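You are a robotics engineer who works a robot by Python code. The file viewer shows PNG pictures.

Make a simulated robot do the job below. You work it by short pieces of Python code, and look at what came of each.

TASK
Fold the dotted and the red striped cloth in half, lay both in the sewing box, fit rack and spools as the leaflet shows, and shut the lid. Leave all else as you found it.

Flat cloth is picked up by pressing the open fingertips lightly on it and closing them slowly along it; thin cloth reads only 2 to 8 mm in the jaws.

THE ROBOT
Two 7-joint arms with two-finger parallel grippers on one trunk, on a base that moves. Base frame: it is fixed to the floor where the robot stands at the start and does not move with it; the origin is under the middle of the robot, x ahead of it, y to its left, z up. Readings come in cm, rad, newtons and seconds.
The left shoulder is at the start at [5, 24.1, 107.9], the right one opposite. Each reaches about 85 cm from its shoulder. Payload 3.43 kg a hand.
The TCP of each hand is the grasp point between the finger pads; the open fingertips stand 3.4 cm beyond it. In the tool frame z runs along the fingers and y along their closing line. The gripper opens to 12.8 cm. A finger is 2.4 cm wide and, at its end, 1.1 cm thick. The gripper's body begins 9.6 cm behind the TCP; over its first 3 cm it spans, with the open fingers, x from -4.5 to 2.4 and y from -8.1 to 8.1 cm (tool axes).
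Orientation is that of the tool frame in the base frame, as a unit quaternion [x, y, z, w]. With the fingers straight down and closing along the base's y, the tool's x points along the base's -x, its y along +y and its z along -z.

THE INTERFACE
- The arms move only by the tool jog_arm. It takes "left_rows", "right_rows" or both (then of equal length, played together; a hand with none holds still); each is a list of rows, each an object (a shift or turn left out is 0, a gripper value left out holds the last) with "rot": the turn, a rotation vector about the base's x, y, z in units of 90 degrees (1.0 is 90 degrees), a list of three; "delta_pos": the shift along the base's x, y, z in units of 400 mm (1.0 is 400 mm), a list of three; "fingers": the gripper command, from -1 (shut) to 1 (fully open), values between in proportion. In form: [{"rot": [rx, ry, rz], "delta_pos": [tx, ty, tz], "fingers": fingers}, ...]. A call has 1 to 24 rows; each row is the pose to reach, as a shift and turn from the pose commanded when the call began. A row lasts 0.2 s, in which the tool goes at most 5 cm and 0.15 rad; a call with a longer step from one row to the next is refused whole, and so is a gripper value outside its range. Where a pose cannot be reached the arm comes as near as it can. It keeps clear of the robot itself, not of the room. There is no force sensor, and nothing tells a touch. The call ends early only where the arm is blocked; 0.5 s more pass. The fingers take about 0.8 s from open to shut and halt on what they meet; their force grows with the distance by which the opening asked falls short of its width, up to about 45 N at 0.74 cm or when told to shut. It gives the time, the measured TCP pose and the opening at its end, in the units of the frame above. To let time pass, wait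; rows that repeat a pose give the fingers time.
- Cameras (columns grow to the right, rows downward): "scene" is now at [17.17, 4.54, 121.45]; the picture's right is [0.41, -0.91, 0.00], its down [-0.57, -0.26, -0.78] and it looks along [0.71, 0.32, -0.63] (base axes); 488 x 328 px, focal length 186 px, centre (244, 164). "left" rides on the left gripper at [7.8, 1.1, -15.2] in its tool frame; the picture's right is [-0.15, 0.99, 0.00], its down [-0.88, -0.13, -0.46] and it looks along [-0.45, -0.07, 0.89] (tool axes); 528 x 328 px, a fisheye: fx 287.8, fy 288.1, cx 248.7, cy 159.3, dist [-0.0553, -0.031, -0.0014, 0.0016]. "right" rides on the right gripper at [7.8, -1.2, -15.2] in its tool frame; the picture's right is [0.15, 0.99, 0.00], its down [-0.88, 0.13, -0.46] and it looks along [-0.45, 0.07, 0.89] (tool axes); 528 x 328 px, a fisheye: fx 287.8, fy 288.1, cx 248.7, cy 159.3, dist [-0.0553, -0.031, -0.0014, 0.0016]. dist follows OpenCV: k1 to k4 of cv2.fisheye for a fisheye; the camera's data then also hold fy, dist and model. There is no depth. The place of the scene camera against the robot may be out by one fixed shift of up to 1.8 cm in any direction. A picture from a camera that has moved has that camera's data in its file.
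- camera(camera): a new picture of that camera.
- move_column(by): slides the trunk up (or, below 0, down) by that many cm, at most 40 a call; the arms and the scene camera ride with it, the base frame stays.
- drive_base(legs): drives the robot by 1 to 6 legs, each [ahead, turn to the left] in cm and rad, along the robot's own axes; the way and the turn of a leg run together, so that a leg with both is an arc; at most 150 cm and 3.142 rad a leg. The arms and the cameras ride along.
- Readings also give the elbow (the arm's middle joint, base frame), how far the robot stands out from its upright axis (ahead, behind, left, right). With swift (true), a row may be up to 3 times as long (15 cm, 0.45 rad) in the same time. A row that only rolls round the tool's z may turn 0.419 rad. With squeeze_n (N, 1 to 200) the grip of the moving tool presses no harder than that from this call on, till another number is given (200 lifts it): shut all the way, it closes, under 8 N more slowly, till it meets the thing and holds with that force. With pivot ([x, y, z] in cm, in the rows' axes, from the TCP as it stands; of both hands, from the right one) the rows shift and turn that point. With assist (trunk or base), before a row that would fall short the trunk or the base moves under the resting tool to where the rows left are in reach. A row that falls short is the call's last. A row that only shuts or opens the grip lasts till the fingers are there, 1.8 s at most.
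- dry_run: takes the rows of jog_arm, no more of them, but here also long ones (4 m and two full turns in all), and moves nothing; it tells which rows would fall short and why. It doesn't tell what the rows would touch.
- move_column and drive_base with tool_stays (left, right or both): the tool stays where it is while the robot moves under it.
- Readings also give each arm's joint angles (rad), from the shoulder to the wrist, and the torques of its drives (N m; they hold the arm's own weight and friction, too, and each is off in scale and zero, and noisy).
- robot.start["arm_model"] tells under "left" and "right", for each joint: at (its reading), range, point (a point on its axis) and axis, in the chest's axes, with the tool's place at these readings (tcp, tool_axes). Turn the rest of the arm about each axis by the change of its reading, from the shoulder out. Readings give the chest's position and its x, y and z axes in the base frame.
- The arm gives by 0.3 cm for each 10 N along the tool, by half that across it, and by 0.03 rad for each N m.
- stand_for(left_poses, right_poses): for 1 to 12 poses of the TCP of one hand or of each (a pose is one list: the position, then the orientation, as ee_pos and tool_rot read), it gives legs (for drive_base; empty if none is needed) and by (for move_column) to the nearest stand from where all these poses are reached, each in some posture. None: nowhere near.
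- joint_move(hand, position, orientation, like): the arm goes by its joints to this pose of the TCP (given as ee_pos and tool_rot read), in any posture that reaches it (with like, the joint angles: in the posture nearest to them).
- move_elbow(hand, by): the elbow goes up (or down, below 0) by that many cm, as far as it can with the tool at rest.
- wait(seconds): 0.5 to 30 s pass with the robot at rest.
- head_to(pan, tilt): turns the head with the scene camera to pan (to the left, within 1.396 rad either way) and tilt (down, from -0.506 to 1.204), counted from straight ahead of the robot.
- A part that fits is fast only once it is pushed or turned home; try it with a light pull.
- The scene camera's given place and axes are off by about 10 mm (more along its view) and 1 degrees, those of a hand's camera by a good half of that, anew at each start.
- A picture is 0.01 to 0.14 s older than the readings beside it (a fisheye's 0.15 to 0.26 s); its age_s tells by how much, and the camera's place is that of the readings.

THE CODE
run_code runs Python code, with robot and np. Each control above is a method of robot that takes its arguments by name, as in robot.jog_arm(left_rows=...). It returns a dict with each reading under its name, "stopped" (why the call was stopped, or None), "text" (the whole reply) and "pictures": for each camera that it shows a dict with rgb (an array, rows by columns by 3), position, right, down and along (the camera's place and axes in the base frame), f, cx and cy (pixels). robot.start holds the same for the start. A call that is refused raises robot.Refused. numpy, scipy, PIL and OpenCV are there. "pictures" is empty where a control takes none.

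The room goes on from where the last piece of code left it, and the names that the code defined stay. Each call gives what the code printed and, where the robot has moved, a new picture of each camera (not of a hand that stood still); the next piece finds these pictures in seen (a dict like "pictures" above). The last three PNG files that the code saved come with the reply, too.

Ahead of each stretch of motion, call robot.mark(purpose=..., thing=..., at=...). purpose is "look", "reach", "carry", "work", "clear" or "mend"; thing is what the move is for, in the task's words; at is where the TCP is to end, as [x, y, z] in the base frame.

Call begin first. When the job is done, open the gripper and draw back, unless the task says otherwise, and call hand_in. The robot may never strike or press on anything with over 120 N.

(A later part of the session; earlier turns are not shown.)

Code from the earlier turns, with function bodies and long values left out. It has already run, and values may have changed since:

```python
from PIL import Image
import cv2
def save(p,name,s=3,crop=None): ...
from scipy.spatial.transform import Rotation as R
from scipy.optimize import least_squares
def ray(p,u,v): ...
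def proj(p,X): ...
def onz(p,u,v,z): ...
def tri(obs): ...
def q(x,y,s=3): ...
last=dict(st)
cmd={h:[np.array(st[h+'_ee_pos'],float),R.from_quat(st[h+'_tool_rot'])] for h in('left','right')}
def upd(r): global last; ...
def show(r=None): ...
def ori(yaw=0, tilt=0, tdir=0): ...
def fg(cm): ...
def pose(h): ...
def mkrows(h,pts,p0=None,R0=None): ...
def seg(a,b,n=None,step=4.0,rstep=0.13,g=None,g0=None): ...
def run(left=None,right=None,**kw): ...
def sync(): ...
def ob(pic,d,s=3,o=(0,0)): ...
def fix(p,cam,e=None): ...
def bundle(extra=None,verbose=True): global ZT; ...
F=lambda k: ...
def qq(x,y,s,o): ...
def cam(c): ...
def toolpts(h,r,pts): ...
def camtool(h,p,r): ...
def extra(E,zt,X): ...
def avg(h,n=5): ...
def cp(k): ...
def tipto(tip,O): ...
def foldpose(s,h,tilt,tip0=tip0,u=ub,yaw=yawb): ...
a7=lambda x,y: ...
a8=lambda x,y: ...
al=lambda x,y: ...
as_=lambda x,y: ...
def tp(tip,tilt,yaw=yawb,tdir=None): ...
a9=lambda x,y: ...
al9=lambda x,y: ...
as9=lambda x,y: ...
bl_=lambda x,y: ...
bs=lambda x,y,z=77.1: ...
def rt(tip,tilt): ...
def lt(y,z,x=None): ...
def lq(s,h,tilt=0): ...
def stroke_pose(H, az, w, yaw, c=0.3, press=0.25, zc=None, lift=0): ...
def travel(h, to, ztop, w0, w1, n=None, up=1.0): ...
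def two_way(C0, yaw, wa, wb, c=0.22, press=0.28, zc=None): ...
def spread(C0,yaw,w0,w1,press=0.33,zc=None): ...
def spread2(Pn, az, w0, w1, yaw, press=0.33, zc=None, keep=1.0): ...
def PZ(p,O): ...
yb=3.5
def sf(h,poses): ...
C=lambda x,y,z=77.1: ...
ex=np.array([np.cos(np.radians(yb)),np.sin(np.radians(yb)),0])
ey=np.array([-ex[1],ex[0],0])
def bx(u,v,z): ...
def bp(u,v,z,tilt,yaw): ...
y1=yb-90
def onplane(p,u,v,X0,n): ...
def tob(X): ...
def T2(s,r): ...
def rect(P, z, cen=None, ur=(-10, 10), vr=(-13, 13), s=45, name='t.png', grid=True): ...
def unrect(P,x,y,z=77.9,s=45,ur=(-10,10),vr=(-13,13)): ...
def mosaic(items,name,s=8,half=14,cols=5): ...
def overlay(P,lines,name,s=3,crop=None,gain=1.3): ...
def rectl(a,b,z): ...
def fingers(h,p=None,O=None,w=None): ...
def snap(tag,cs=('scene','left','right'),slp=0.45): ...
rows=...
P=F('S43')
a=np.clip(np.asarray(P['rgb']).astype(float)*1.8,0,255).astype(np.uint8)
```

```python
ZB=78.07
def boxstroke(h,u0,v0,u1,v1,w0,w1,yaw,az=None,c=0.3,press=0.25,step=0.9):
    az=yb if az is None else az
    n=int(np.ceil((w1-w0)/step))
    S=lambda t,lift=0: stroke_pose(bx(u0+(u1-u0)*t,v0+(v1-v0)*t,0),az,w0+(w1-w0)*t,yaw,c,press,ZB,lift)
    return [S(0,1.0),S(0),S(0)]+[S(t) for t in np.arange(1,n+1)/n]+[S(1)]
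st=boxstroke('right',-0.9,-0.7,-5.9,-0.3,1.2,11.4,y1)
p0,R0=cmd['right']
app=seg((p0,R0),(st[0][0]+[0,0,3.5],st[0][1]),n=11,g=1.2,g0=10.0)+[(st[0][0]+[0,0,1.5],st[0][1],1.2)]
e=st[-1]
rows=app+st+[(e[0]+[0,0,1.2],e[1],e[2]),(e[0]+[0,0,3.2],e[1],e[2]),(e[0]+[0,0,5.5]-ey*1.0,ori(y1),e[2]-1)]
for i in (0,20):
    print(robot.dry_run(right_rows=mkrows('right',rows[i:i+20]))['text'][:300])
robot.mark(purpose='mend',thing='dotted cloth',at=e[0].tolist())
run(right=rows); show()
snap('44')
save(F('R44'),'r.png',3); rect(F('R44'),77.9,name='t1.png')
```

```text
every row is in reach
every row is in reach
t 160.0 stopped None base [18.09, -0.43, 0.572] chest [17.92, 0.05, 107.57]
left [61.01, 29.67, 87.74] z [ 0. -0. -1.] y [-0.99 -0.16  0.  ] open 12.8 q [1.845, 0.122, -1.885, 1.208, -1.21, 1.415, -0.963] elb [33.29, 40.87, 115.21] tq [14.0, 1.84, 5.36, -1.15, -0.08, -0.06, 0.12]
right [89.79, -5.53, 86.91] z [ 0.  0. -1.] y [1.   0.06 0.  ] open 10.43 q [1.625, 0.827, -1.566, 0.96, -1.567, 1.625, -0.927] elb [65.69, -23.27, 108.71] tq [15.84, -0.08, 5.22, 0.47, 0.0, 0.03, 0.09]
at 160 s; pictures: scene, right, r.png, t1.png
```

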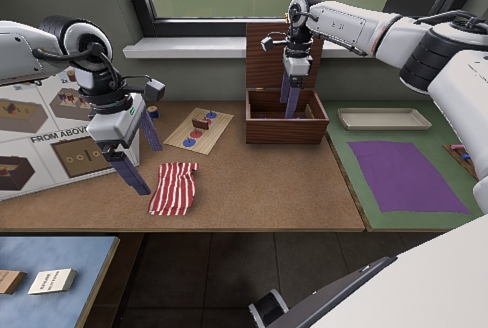

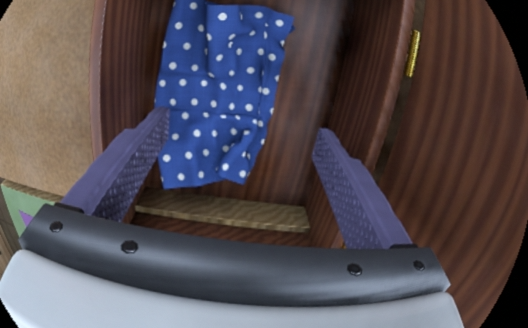

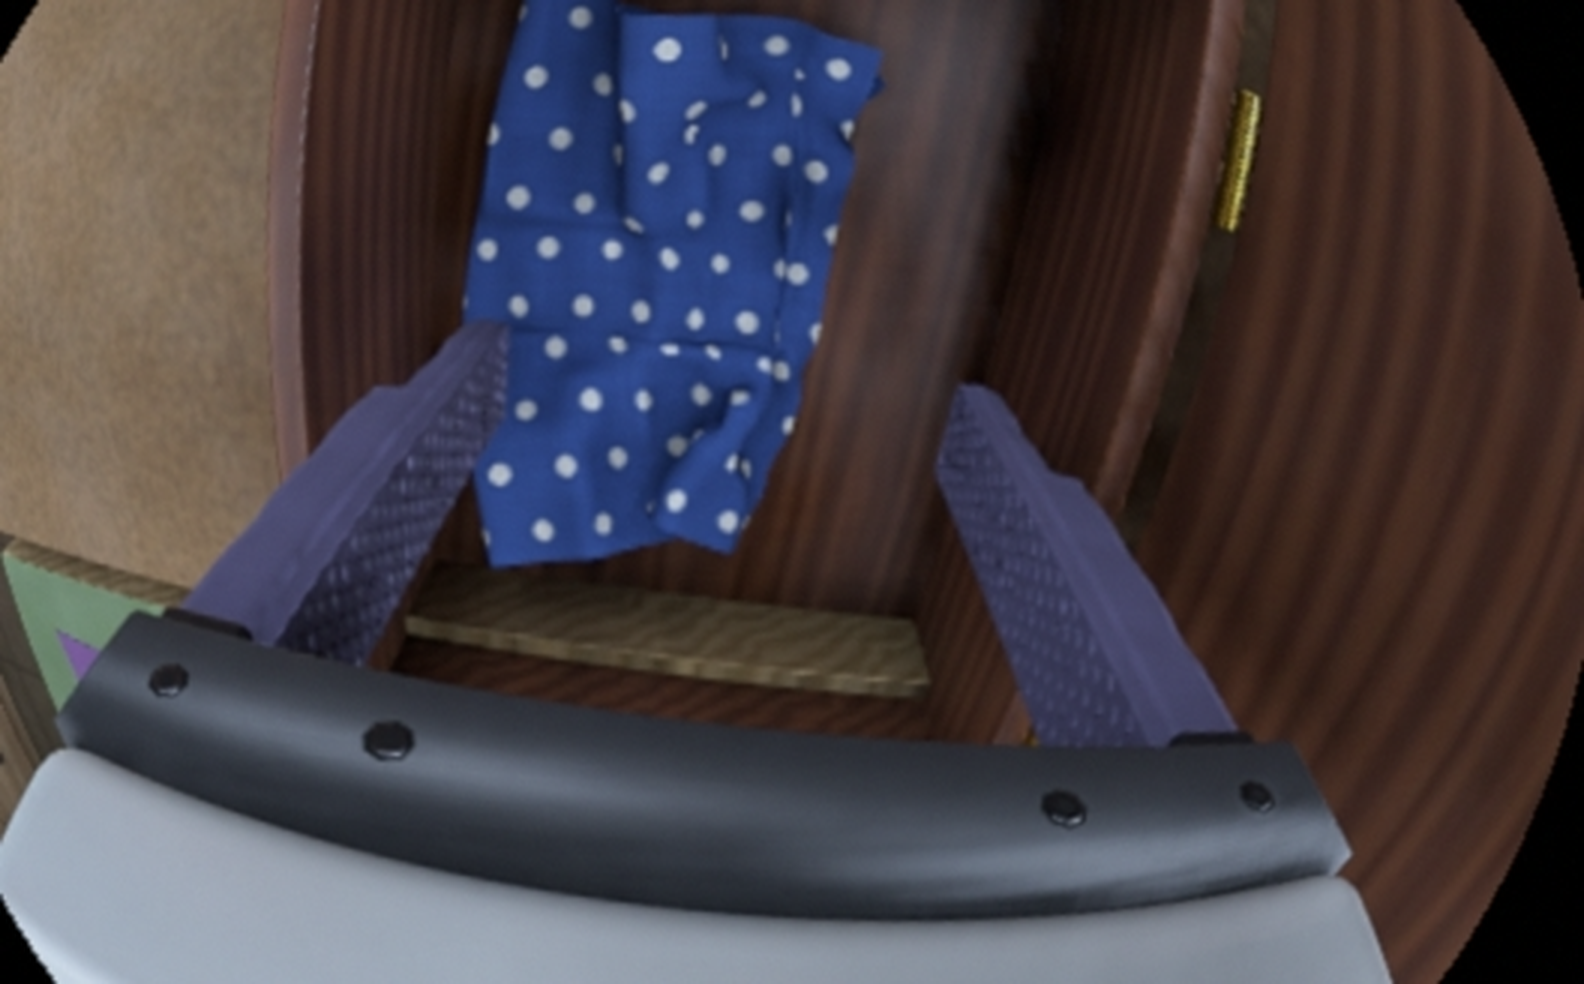

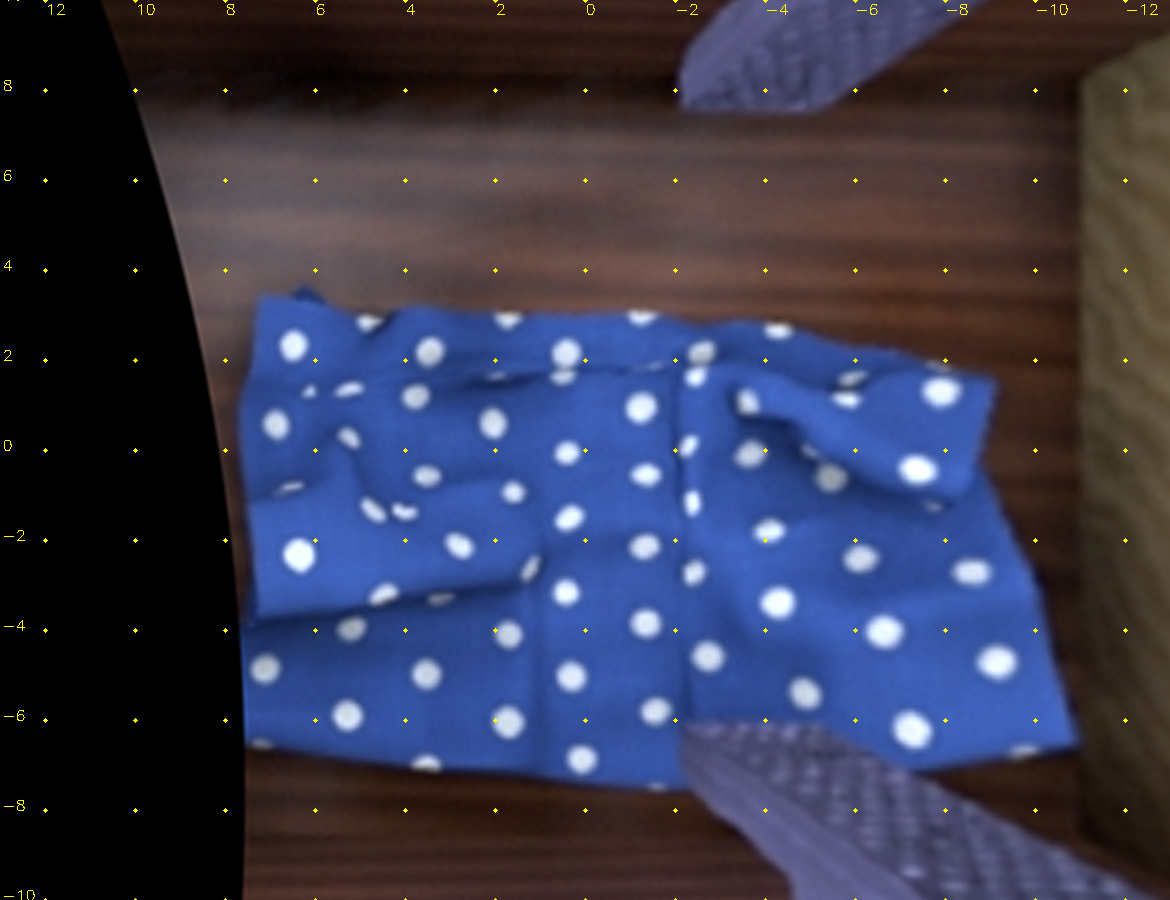

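```python
def bspread(h,uf,ub,v,dw,yaw,press=0.3,hop=3.2,nxt=None,dv=0.0):
    # front finger centre uf, back finger centre ub; back finger moves by dw
    w0=ub-uf-1.1
    Pn=bx(uf,v,0)
    st=spread2(Pn,yb,w0,w0+dw,yaw,press,ZB)
    p0,R0=cmd[h]; top=st[0][0]+[0,0,hop-.7]
    n=max(2,int(np.ceil(np.linalg.norm(top-p0)/2.5)))
    app=seg((p0,R0),(top,st[0][1]),n=n,g=w0)+[(st[0][0]+[0,0,1.2],st[0][1],w0)]
    e=st[-1]
    out=[(e[0]+[0,0,.8],e[1],e[2]),(e[0]+[0,0,2.5],e[1],e[2])]
    if nxt is not None: out.append((e[0]+nxt,e[1],e[2]))
    return app+st+out
rows=bspread('right',-5.9,2.45,-0.5,1.8,y1,nxt=np.array([0,0,4.5])-ey*1.5)
robot.mark(purpose='mend',thing='dotted cloth',at=rows[-4][0].tolist())
run(right=rows); show()
snap('45')
save(F('R45'),'r.png',3); rect(F('R45'),77.9,name='t1.png')
```

```text
t 163.3 stopped None base [18.09, -0.43, 0.572] chest [17.9, -0.02, 107.32]
left [61.01, 29.67, 87.74] z [ 0. -0. -1.] y [-0.99 -0.16  0.  ] open 12.8 q [1.845, 0.122, -1.883, 1.208, -1.21, 1.419, -0.963] elb [33.46, 40.9, 115.27] tq [14.29, 1.64, 5.58, -1.28, -0.03, -0.05, 0.15]
right [88.65, -6.39, 85.53] z [-0. -0. -1.] y [ 1.    0.06 -0.  ] open 9.08 q [1.625, 0.88, -1.604, 1.049, -1.546, 1.599, -0.892] elb [65.45, -24.97, 108.47] tq [14.52, 0.87, 5.7, 1.04, 0.04, -0.09, 0.11]
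at 163 s; pictures: scene, right, r.png, t1.png
```

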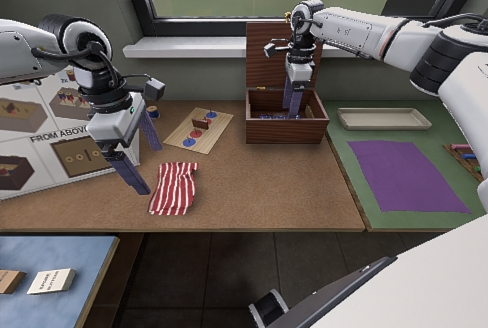

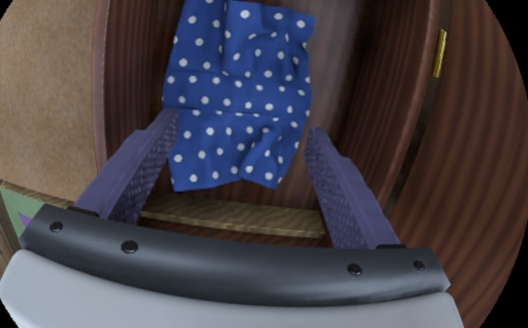

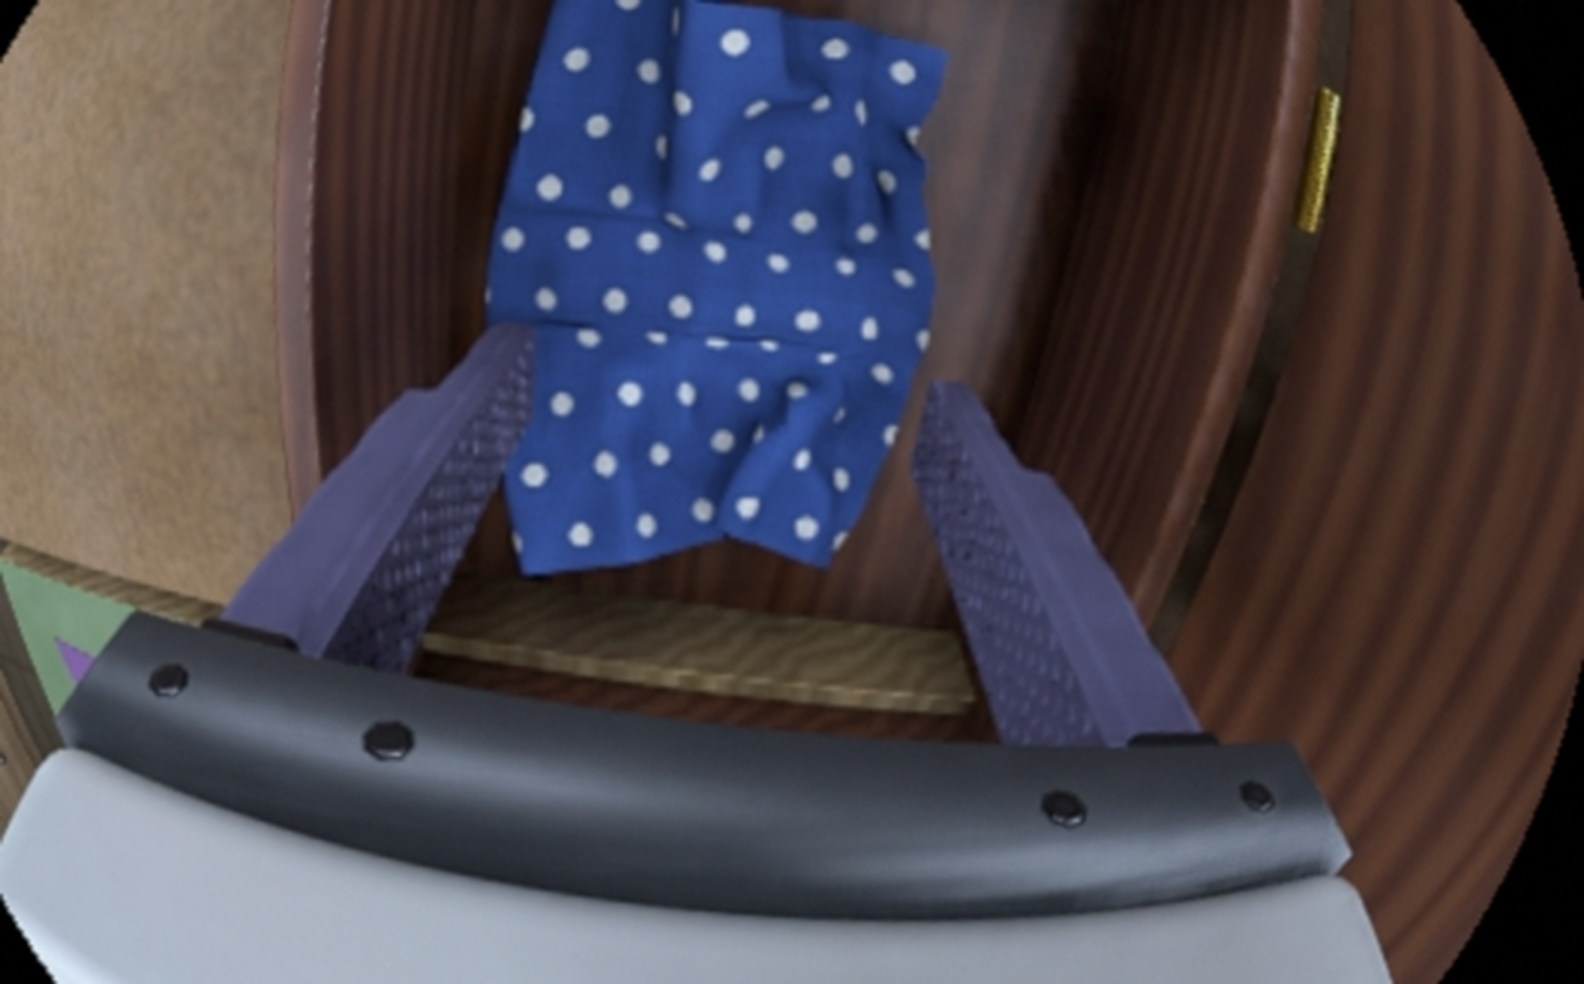

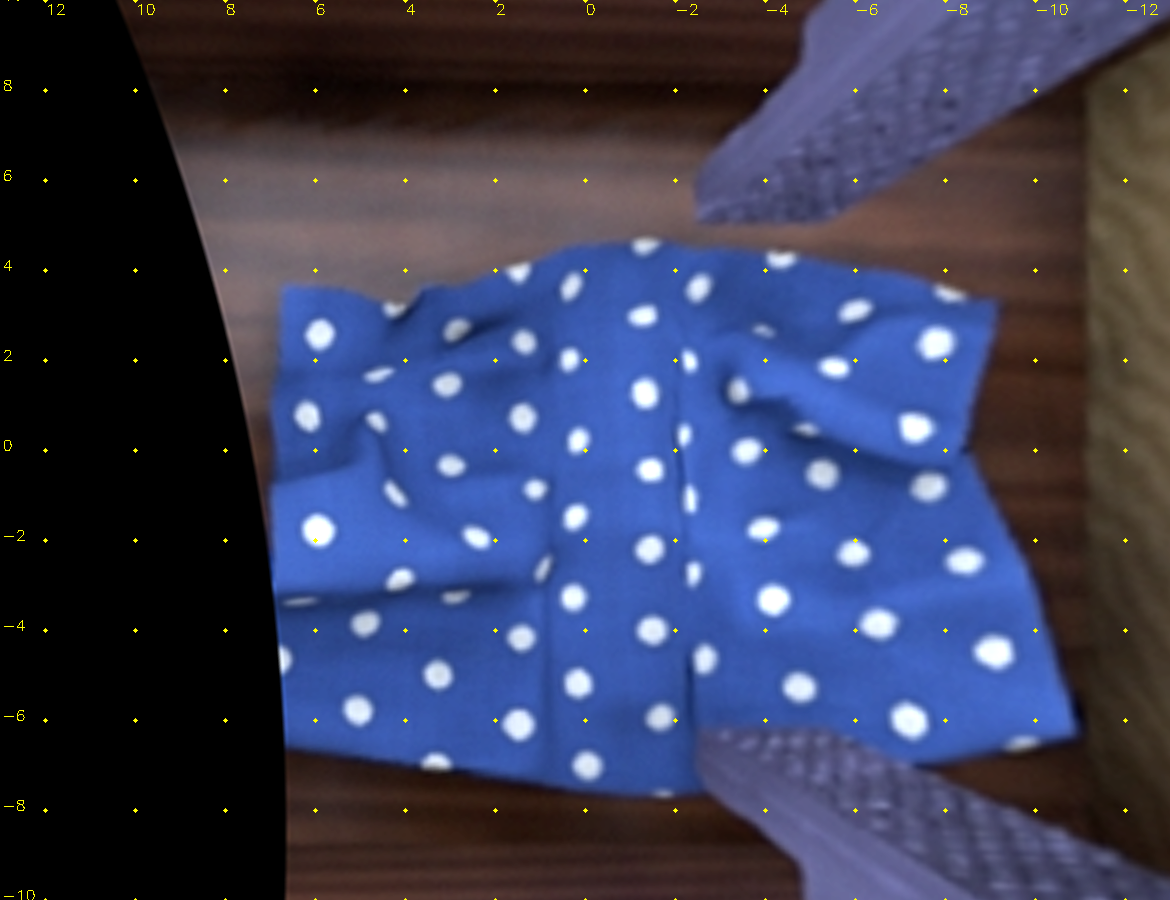

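```python
rows=bspread('right',-5.3,2.85,-6.2,2.0,y1,hop=3.8)
robot.mark(purpose='mend',thing='dotted cloth',at=rows[-3][0].tolist())
sv=list(cmd['right']);cmd['right']=[rows[-1][0],rows[-1][1]]
r2=bspread('right',-5.7,2.75,5.0,2.1,y1,hop=3.4,nxt=np.array([0,0,5.5])-ey*2.0)
cmd['right']=sv
run(right=rows)
robot.mark(purpose='mend',thing='dotted cloth',at=r2[-4][0].tolist())
run(right=r2); show()
snap('46')
save(F('R46'),'r.png',3); rect(F('R46'),77.9,name='t1.png')
```

```text
t 170.9 stopped None base [18.09, -0.43, 0.572] chest [17.92, -0.01, 107.4]
left [60.87, 29.83, 87.71] z [ 0. -0. -1.] y [-0.99 -0.16  0.  ] open 12.8 q [1.845, 0.122, -1.883, 1.208, -1.21, 1.417, -0.963] elb [33.46, 40.9, 115.27] tq [14.63, 1.95, 5.59, -1.09, 0.03, -0.14, 0.06]
right [88.82, -1.46, 86.45] z [-0. -0. -1.] y [ 1.    0.06 -0.  ] open 9.49 q [1.632, 0.744, -1.597, 0.944, -1.541, 1.609, -0.862] elb [65.83, -20.81, 108.6] tq [15.95, 0.53, 5.51, 0.98, 0.03, -0.07, 0.12]
at 171 s; pictures: scene, right, r.png, t1.png
```

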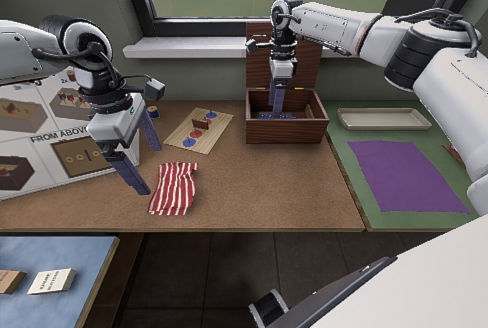

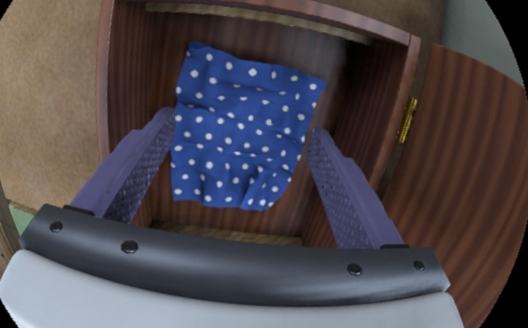

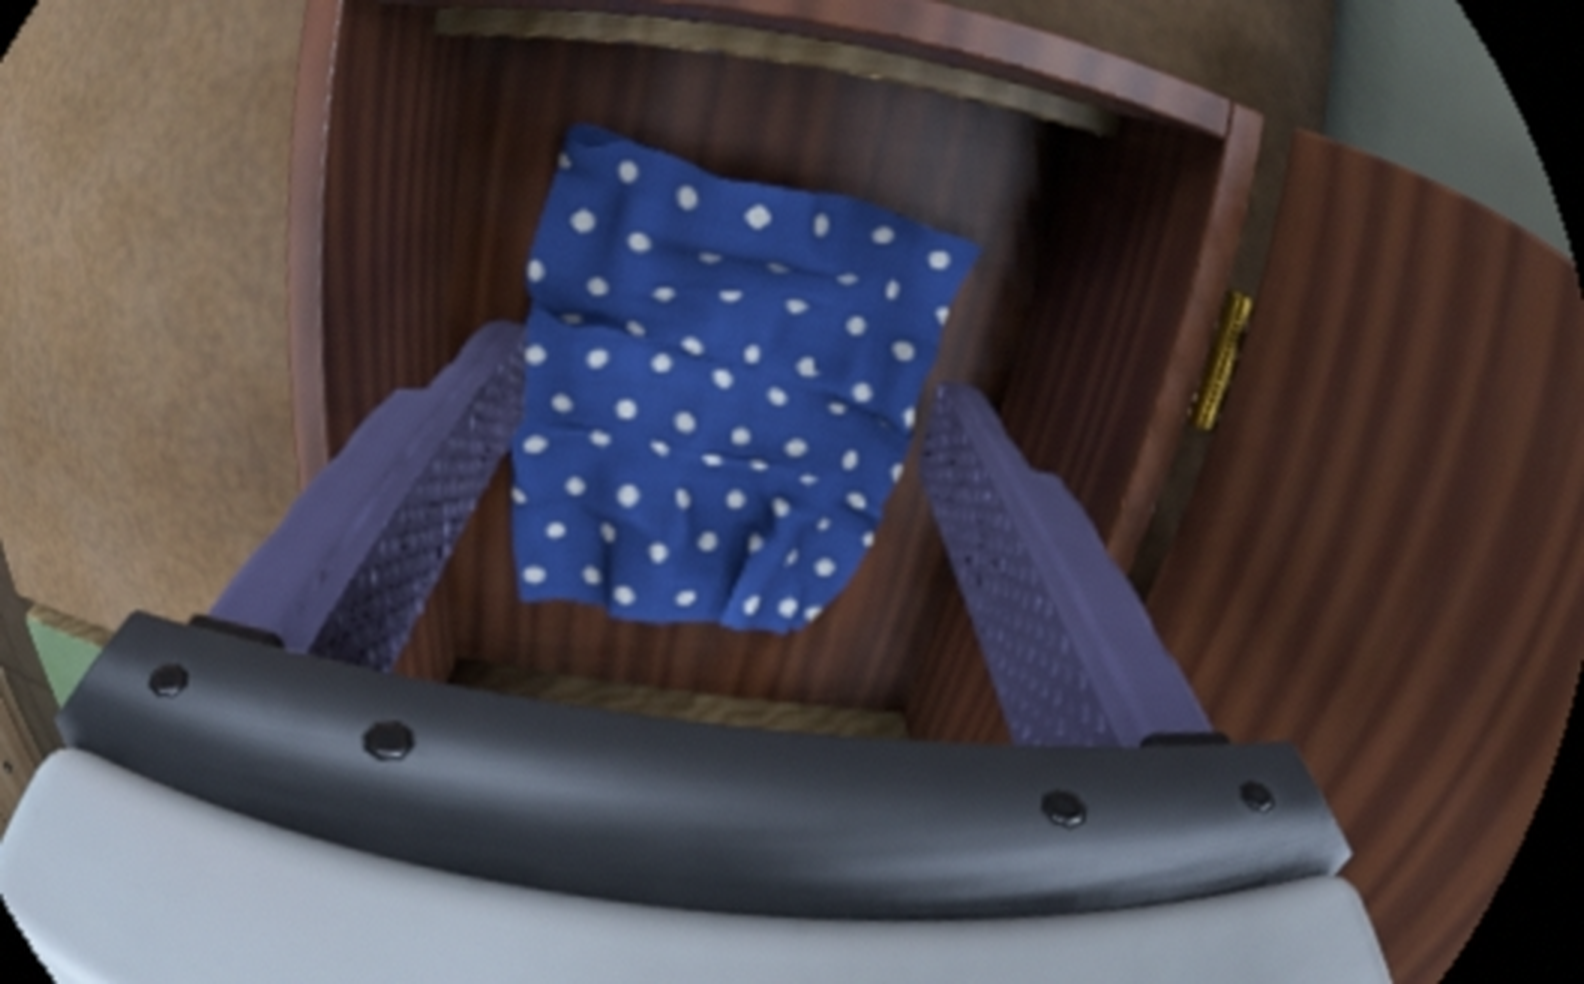

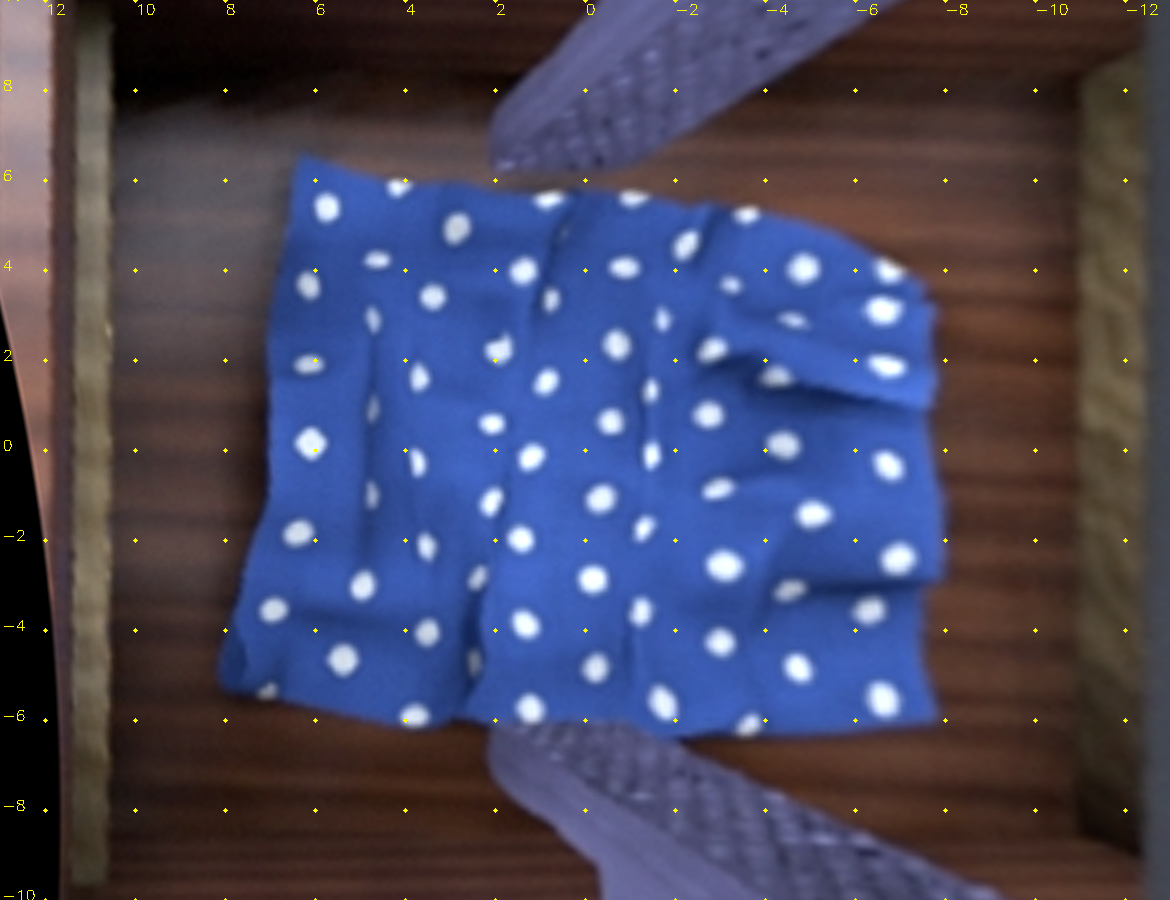

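```python
st=spread(bx(-0.2,-0.3,0),yb,10.6,12.75,press=0.27,zc=ZB)
p0,R0=cmd['right']
app=seg((p0,R0),(st[0][0]+[0,0,2.5],st[0][1]),n=8,g=10.6,g0=9.5)+[(st[0][0]+[0,0,1.0],st[0][1],10.6)]
e=st[-1]
rows=app+st+[(e[0]+[0,0,.8],e[1],e[2]),(e[0]+[0,0,3],e[1],e[2]),(e[0]+[0,0,6]-ex*.5,e[1],e[2]),(e[0]+[0,0,9.5]-ex*1.5,e[1],e[2])]
print(robot.dry_run(right_rows=mkrows('right',rows))['text'][:300])
robot.mark(purpose='mend',thing='dotted cloth',at=e[0].tolist())
run(right=rows); show()
snap('47')
save(F('R47'),'r.png',3); rect(F('R47'),77.9,name='t1.png')
```

```text
every row is in reach
Traceback (most recent call last):
  File "code94", line 8, in <module>
    run(right=rows); show()
    ~~~^^^^^^^^^^^^
  File "code4", line 42, in run
    r=upd(robot.jog_arm(**a,**kw))
          ~~~~~~~~~~~~~^^^^^^^^^^
Refused: row 1 steps farther than a row can; nothing moved
at 171 s; pictures: scene
```

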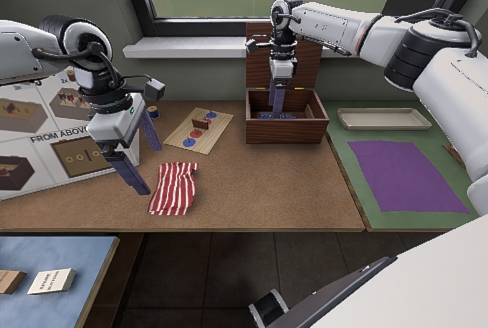

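```python
app=seg((p0,R0),(st[0][0]+[0,0,2.5],st[0][1]),n=11,g=10.6,g0=9.5)+[(st[0][0]+[0,0,1.0],st[0][1],10.6)]
rows=app+st+[(e[0]+[0,0,.8],e[1],e[2]),(e[0]+[0,0,3],e[1],e[2]),(e[0]+[0,0,6]-ex*.5,e[1],e[2]),(e[0]+[0,0,9.5]-ex*1.5,e[1],e[2])]
print(len(rows))
run(right=rows); show()
snap('47')
save(F('R47'),'r.png',3); rect(F('R47'),77.9,name='t1.png')
```

```text
24
t 176.8 stopped None base [18.09, -0.43, 0.572] chest [17.94, -0.01, 107.36]
left [60.88, 29.83, 87.71] z [-0. -0. -1.] y [-0.99 -0.16  0.  ] open 12.8 q [1.845, 0.122, -1.883, 1.208, -1.21, 1.419, -0.963] elb [33.46, 40.9, 115.27] tq [14.47, 1.78, 4.92, -0.82, -0.06, -0.12, 0.16]
right [87.82, -4.74, 90.48] z [ 0.  0. -1.] y [-0.06  1.    0.  ] open 12.77 q [1.707, 0.859, -1.576, 1.073, -1.539, 1.693, -2.414] elb [65.2, -24.44, 110.34] tq [15.34, -1.05, 5.81, 0.6, 0.14, 0.12, 0.04]
at 177 s; pictures: scene, right, r.png, t1.png
```

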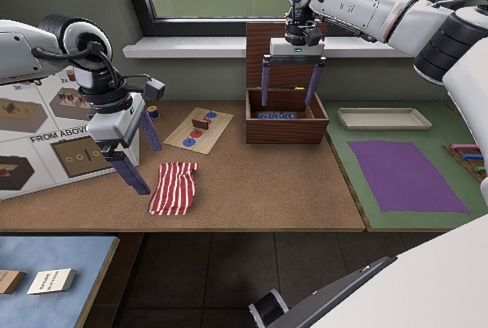

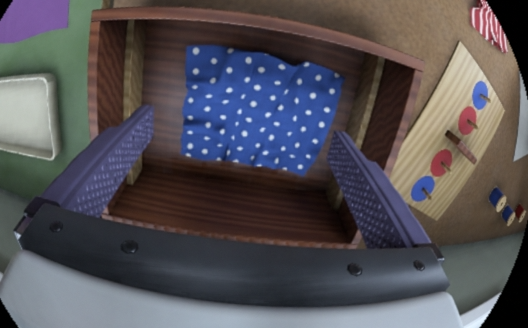

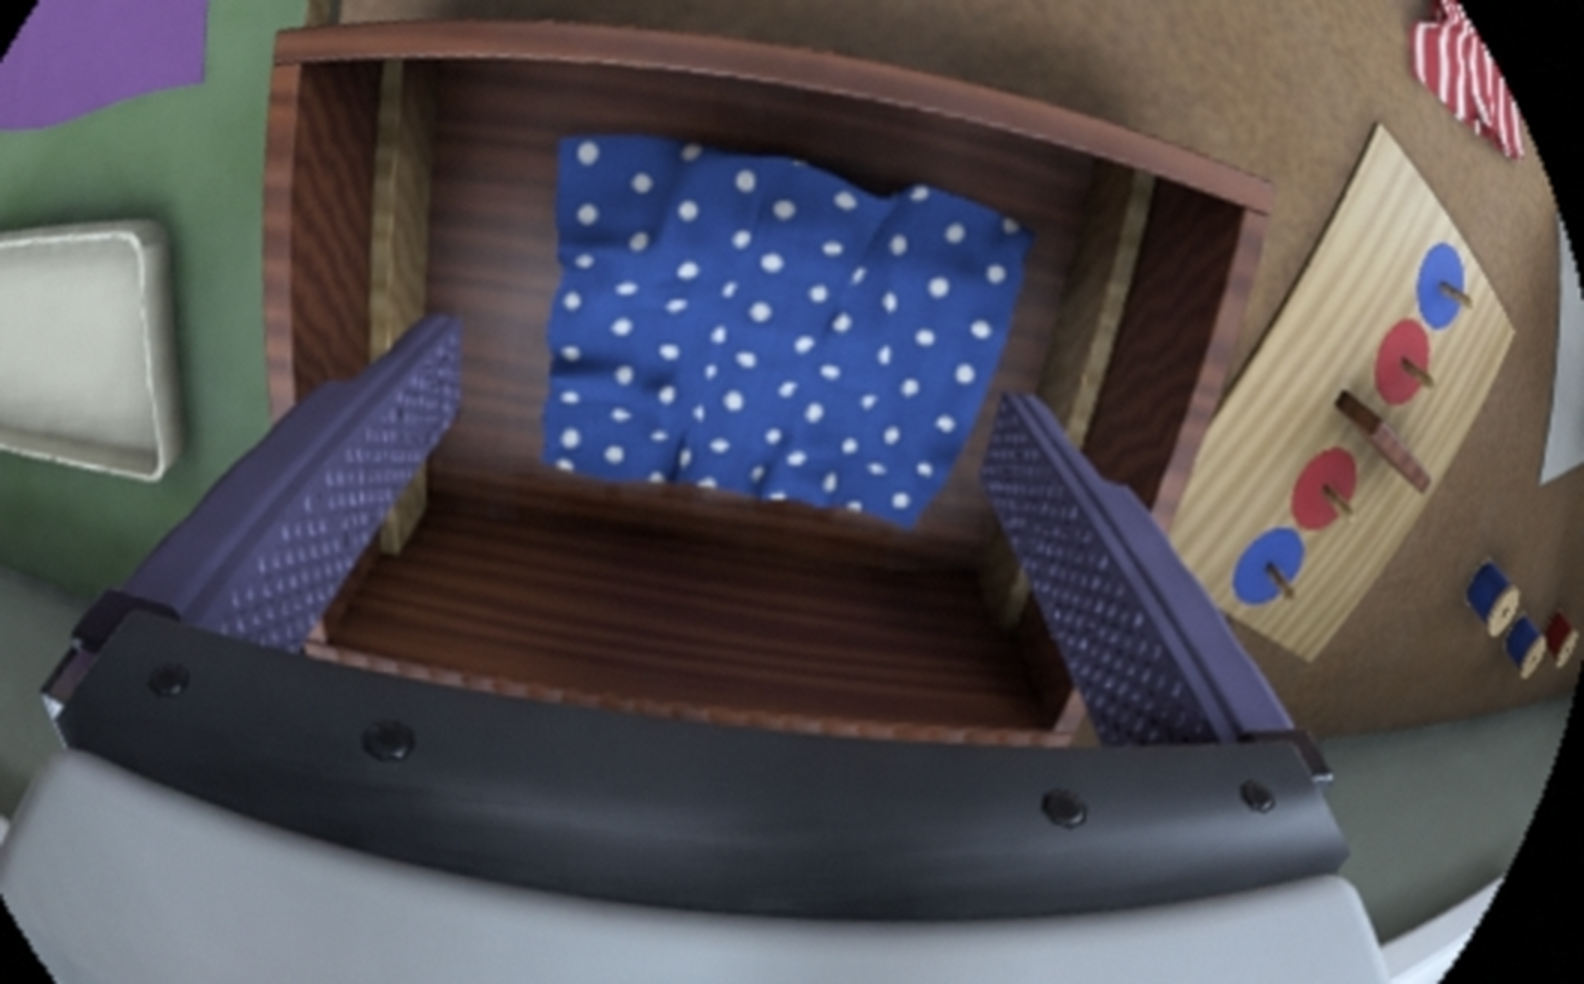

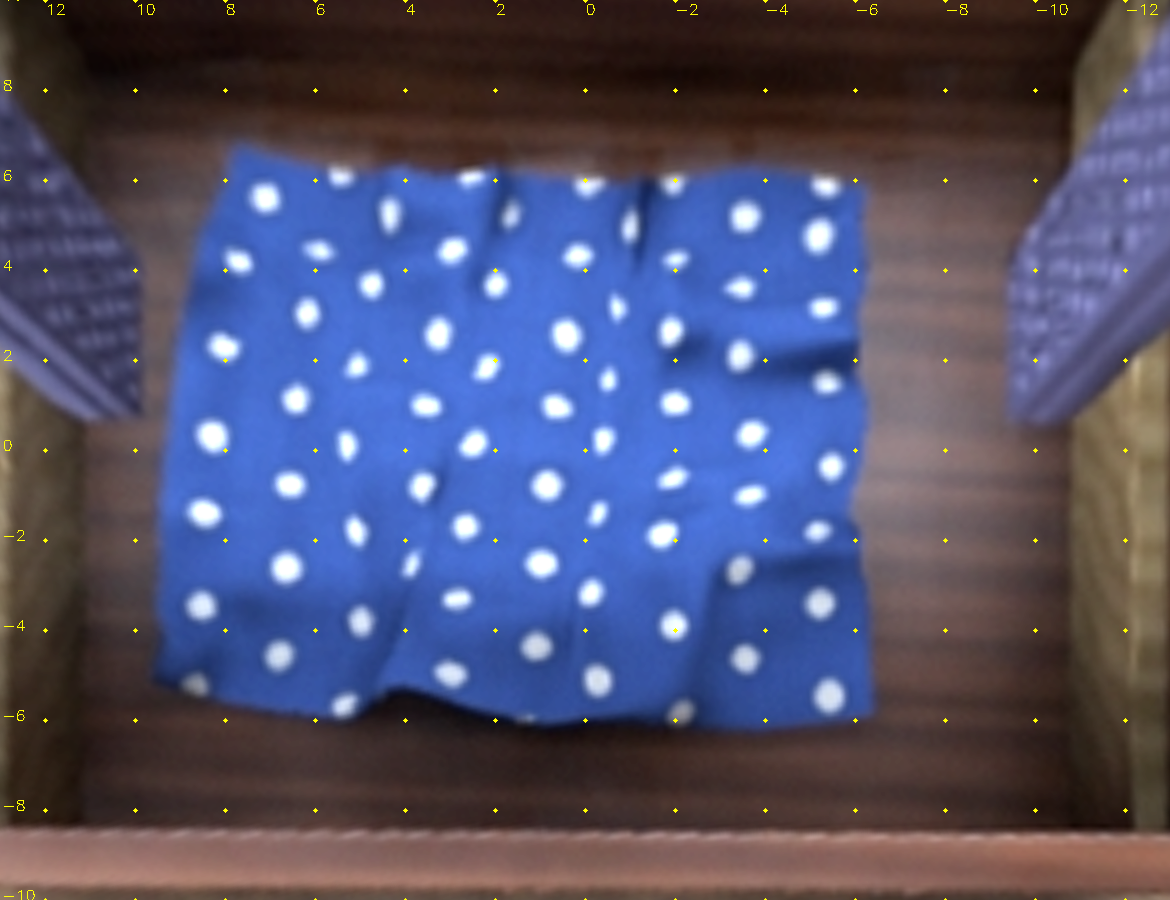

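```python
def rectw(P,z,xr,yr,s=40,name='t.png',gain=1.0,st=2):
    xs=np.arange(xr[1],xr[0],-1/s);ys=np.arange(yr[1],yr[0],-1/s)
    Y,X=np.meshgrid(ys,xs)
    W=np.stack([X,Y,np.full_like(X,z)],-1)
    m=proj(P,W.reshape(-1,3)).reshape(*X.shape,2).astype(np.float32)
    im=cv2.remap(np.asarray(P['rgb']),m[...,0],m[...,1],cv2.INTER_CUBIC)
    im=np.clip(im.astype(float)*gain,0,255).astype(np.uint8)
    for u in range(int(np.ceil(xr[0]/st))*st,int(xr[1])+1,st):
        y=int((xr[1]-u)*s);cv2.putText(im,str(u),(2,y),0,.5,(0,255,255),1)
        for v in range(int(np.ceil(yr[0]/st))*st,int(yr[1])+1,st):
            x=int((yr[1]-v)*s);cv2.circle(im,(x,y),2,(0,255,255),-1)
    for v in range(int(np.ceil(yr[0]/st))*st,int(yr[1])+1,st): cv2.putText(im,str(v),(int((yr[1]-v)*s),14),0,.5,(0,255,255),1)
    Image.fromarray(im).save(name)
rectw(F('L47'),77.0,(48,74),(14,38),name='t1.png');rectw(F('S47'),77.0,(48,74),(14,38),name='t2.png')
import json;print(json.dumps(robot.start['arm_model']))
print(robot.start['text'][:3000])
```

```text
{"left": {"at": [1.93033, 0.70651, -1.70466, 1.44723, -1.31284, 1.70449, -2.40018], "range": [[-1.15192, 2.96706], [-0.40143, 2.56563], [-2.56563, 2.56563], [0.03491, 2.51327], [-2.86234, 2.86234], [-2.00713, 2.00713], [-3.00197, 3.00197]], "point": [[5.0, 17.67, 0.0], [5.0, 24.11, 0.0], [11.62, 30.15, 2.49], [28.37, 42.73, 8.5], [36.65, 37.79, 10.29], [51.58, 24.16, 13.02], [51.59, 24.16, 7.52]], "axis": [[0.0, -1.0, 0.0], [-0.3519, 0.0, 0.9361], [-0.712, -0.6491, -0.2677], [0.2677, 0.1015, -0.9582], [-0.7319, 0.6681, -0.1337], [0.6742, 0.7386, 0.0002], [-0.0004, 0.0001, 1.0]], "slides": [false, false, false, false, false, false, false], "tcp": [51.59, 24.16, -10.58], "tool_axes": [[-1.0, -0.0015, -0.0004], [-0.0015, 1.0, -0.0001], [0.0004, -0.0001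, -1.0]]}, "right": {"at": [1.83102, 0.15795, -1.49086, 1.45229, -1.32732, 1.71758, -1.81828], "range": [[-1.15192, 2.96706], [-0.40143, 2.56563], [-2.56563, 2.56563], [0.03491, 2.51327], [-2.86234, 2.86234], [-2.00713, 2.00713], [-3.00197, 3.00197]], "point": [[5.0, -17.68, 0.0], [5.0, -24.12, 0.0], [13.87, -25.58, 2.36], [34.85, -27.02, 8.11], [39.04, -18.36, 10.0], [44.0, 1.2, 12.99], [44.0, 1.2, 7.49]], "axis": [[0.0, -1.0, 0.0], [0.2573, 0.0, -0.9663], [0.9543, -0.1573, 0.2541], [-0.2687, -0.0789, 0.96], [0.2429, 0.9589, 0.1468], [-0.9694, 0.2456, 0.0], [0.0002, 0.0006, -1.0]], "slides": [false, false, false, false, false, false, false], "tcp": [44.0, 1.21, -10.61], "tool_axes": [[-1.0, 0.0006, -0.0002], [0.0006, 1.0, 0.0006], [0.0002, 0.0006, -1.0]]}}
time: 0.0
left_ee_pos: [51.62, 24.14, 97.3]
left_tool_rot: [-0.001, 1.0, 0.0, 0.001]
left_opening: 12.8
left_joint angles: [1.93, 0.707, -1.705, 1.447, -1.312, 1.705, -2.4]
left_joint torques: [12.75, -1.0, 6.2, -0.57, -0.01, -0.09, 0.11]
left_elbow: [28.34, 42.69, 116.49]
right_ee_pos: [43.95, 1.32, 97.37]
right_tool_rot: [0.0, 1.0, 0.0, 0.0]
right_opening: 12.81
right_joint angles: [1.831, 0.157, -1.491, 1.452, -1.328, 1.717, -1.819]
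right_joint torques: [14.75, 1.68, 6.05, -0.5, 0.06, 0.01, 0.1]
right_elbow: [34.95, -27.1, 115.8]
trunk travel left (down, up): [-25.0, 15.1]
robot x, y, heading: [-0.32, 0.16, -0.001]
stands out: [56.4, 28.0, 49.4, 32.8]
chest position: [0.03, -0.0, 107.82]
chest axes: [[1.0, 0.0, 0.0], [0.0, 1.0, 0.0], [0.0, 0.0, 1.0]]
head pan, tilt: [0.421, 0.679]
at 177 s; pictures: t1.png, t2.png
```

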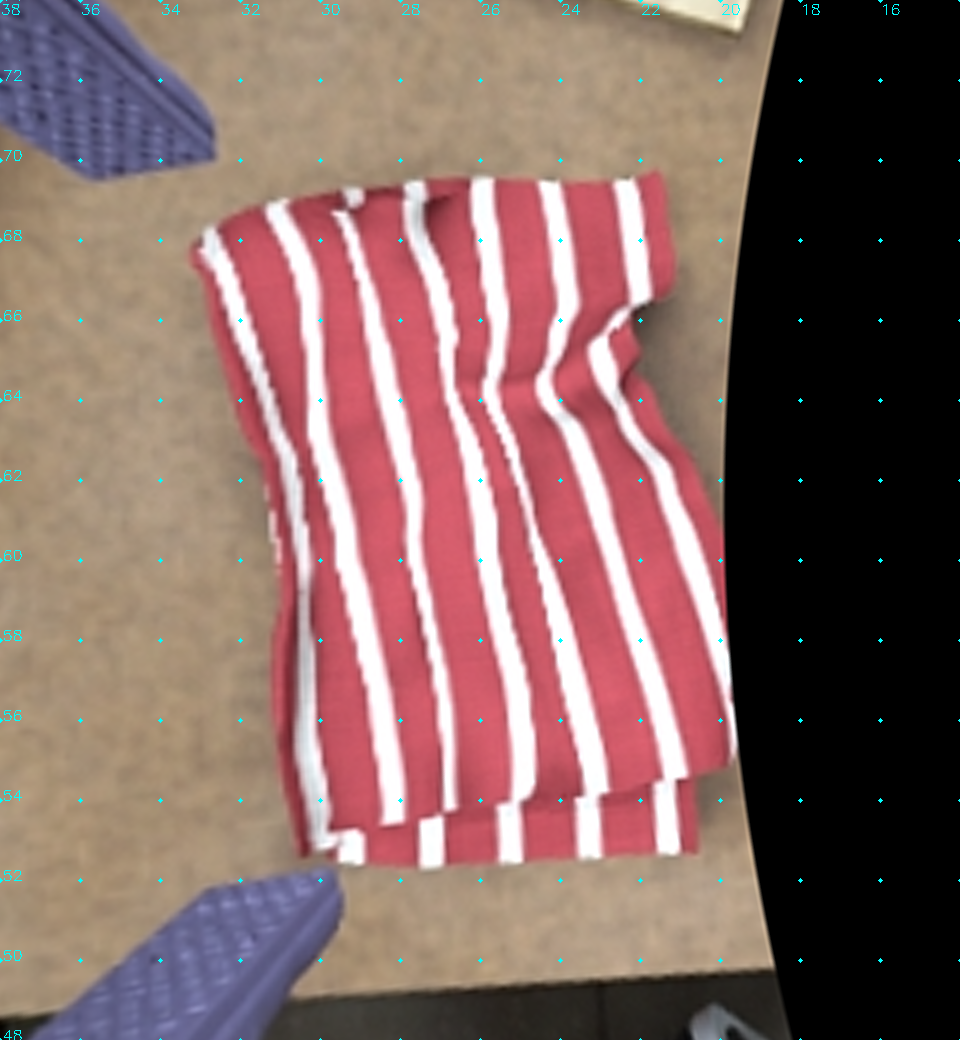

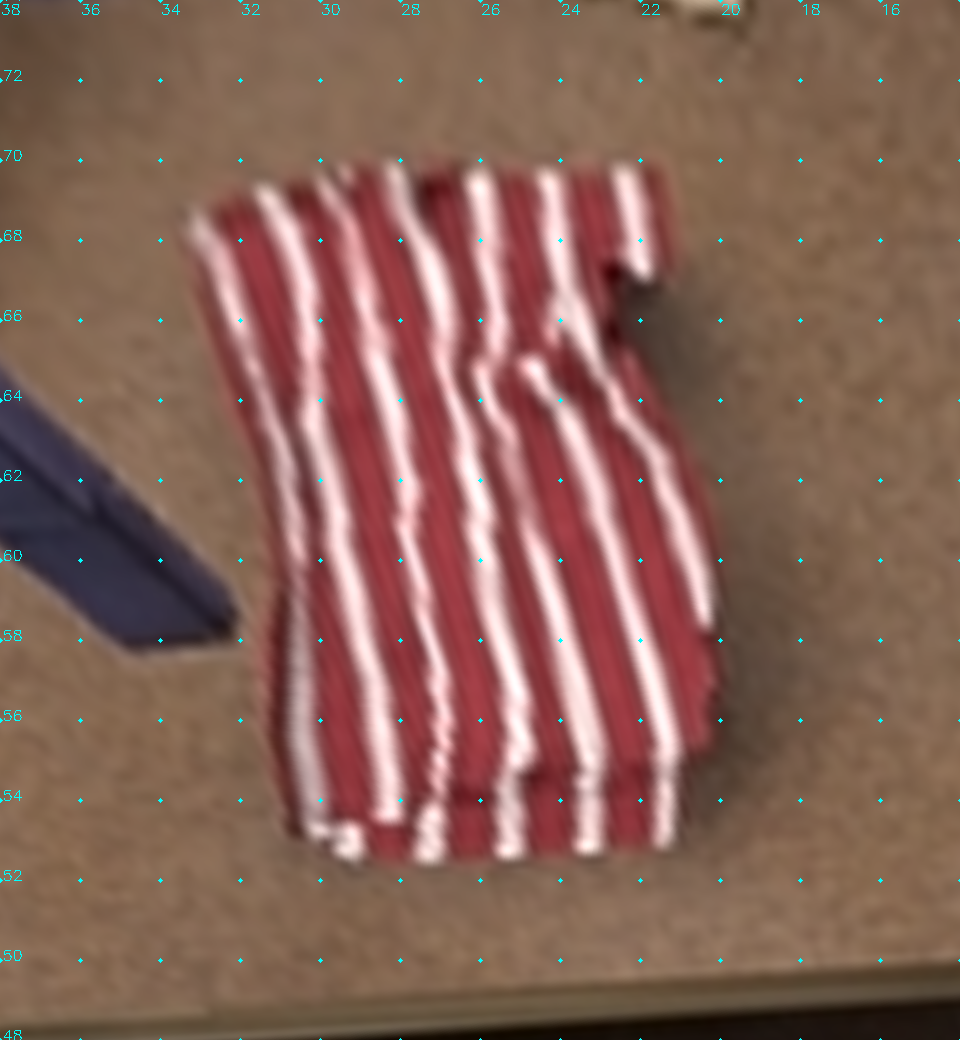

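```python
AM=robot.start['arm_model']
def fk(h,qv,base):
    m=AM[h];T=np.eye(4);pts=[]
    for i in range(7):
        p=np.array(m['point'][i]);a=np.array(m['axis'][i]);a=a/np.linalg.norm(a)
        pts.append(T[:3,:3]@p+T[:3,3])
        Ri=R.from_rotvec(a*(qv[i]-m['at'][i])).as_matrix();Ti=np.eye(4);Ti[:3,:3]=Ri;Ti[:3,3]=p-Ri@p
        T=T@Ti
    tcp=T[:3,:3]@np.array(m['tcp'])+T[:3,3];Rt=T[:3,:3]@np.array(m['tool_axes']).T
    Rb=R.from_euler('z',base[2],degrees=True).as_matrix();o=np.array([base[0],base[1],107.5+(base[3] if len(base)>3 else 0)])
    return Rb@tcp+o,Rb@Rt,np.array(pts)@Rb.T+o
def ik(h,p,O,base,q0,ez=None,wz=0.02):
    rg=np.array(AM[h]['range']);Om=O.as_matrix()
    def f(qv):
        t,Rt,pts=fk(h,qv,base)
        r=list(t-p)+list(30*R.from_matrix(Om.T@Rt).as_rotvec())
        r.append(wz*(pts[3][2]-(ez if ez is not None else (pts[1][2]+pts[5][2])/2+2)))
        return np.array(r)
    s=least_squares(f,np.clip(q0,rg[:,0]+.01,rg[:,1]-.01),bounds=(rg[:,0],rg[:,1]))
    t,Rt,pts=fk(h,s.x,base)
    return s.x,np.linalg.norm(s.fun[:6]),pts
b0=(17.94,-0.01,np.degrees(0.572),-0.14)
for h in ('left','right'):
    t,Rt,pts=fk(h,last[h+'_joint angles'],b0);print(h,t,last[h+'_ee_pos'],pts[3],last[h+'_elbow'],pts[5],pts[1])
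P=F('S33');L=F('L33')
X,e=tri([(F('S0'),0,0),(P,0,0)])
print('blue corner',[onz(P,*q(358,712),z) for z in (70,73,76.4)],[onz(P,*q(222,984),z) for z in (70,73,76.4)])
print('L',[onz(L,*q(1235,478),z) for z in (70,73,76.4)],[onz(L,*q(1580,457),z) for z in (70,73,76.4)])
save(F('S0'),'a.png',3);save(F('S1'),'b.png',3)
```

```text
left [60.94 29.63 87.71] [60.88, 29.83, 87.71] [ 33.31  40.8  115.17] [33.46, 40.9, 115.27] [ 60.99  29.72 111.31] [  9.09  22.97 107.36]
right [87.83 -4.76 90.61] [87.82, -4.74, 90.48] [ 65.34 -24.54 110.3 ] [65.2, -24.44, 110.34] [ 87.73  -4.87 114.21] [ 35.2  -17.58 107.36]
blue corner [array([48.73, 39.4 , 70.  ]), array([47.8 , 37.31, 73.  ]), array([46.74, 34.94, 76.4 ])] [array([30.66, 39.43, 70.  ]), array([30.82, 37.34, 73.  ]), array([31.  , 34.97, 76.4 ])]
L [array([36.99, 38.67, 70.  ]), array([39.2 , 37.16, 73.  ]), array([41.7 , 35.45, 76.4 ])] [array([-5.56, 36.28, 70.  ]), array([ 0.57, 34.99, 73.  ]), array([ 7.53, 33.53, 76.4 ])]
at 177 s; pictures: a.png, b.png
```

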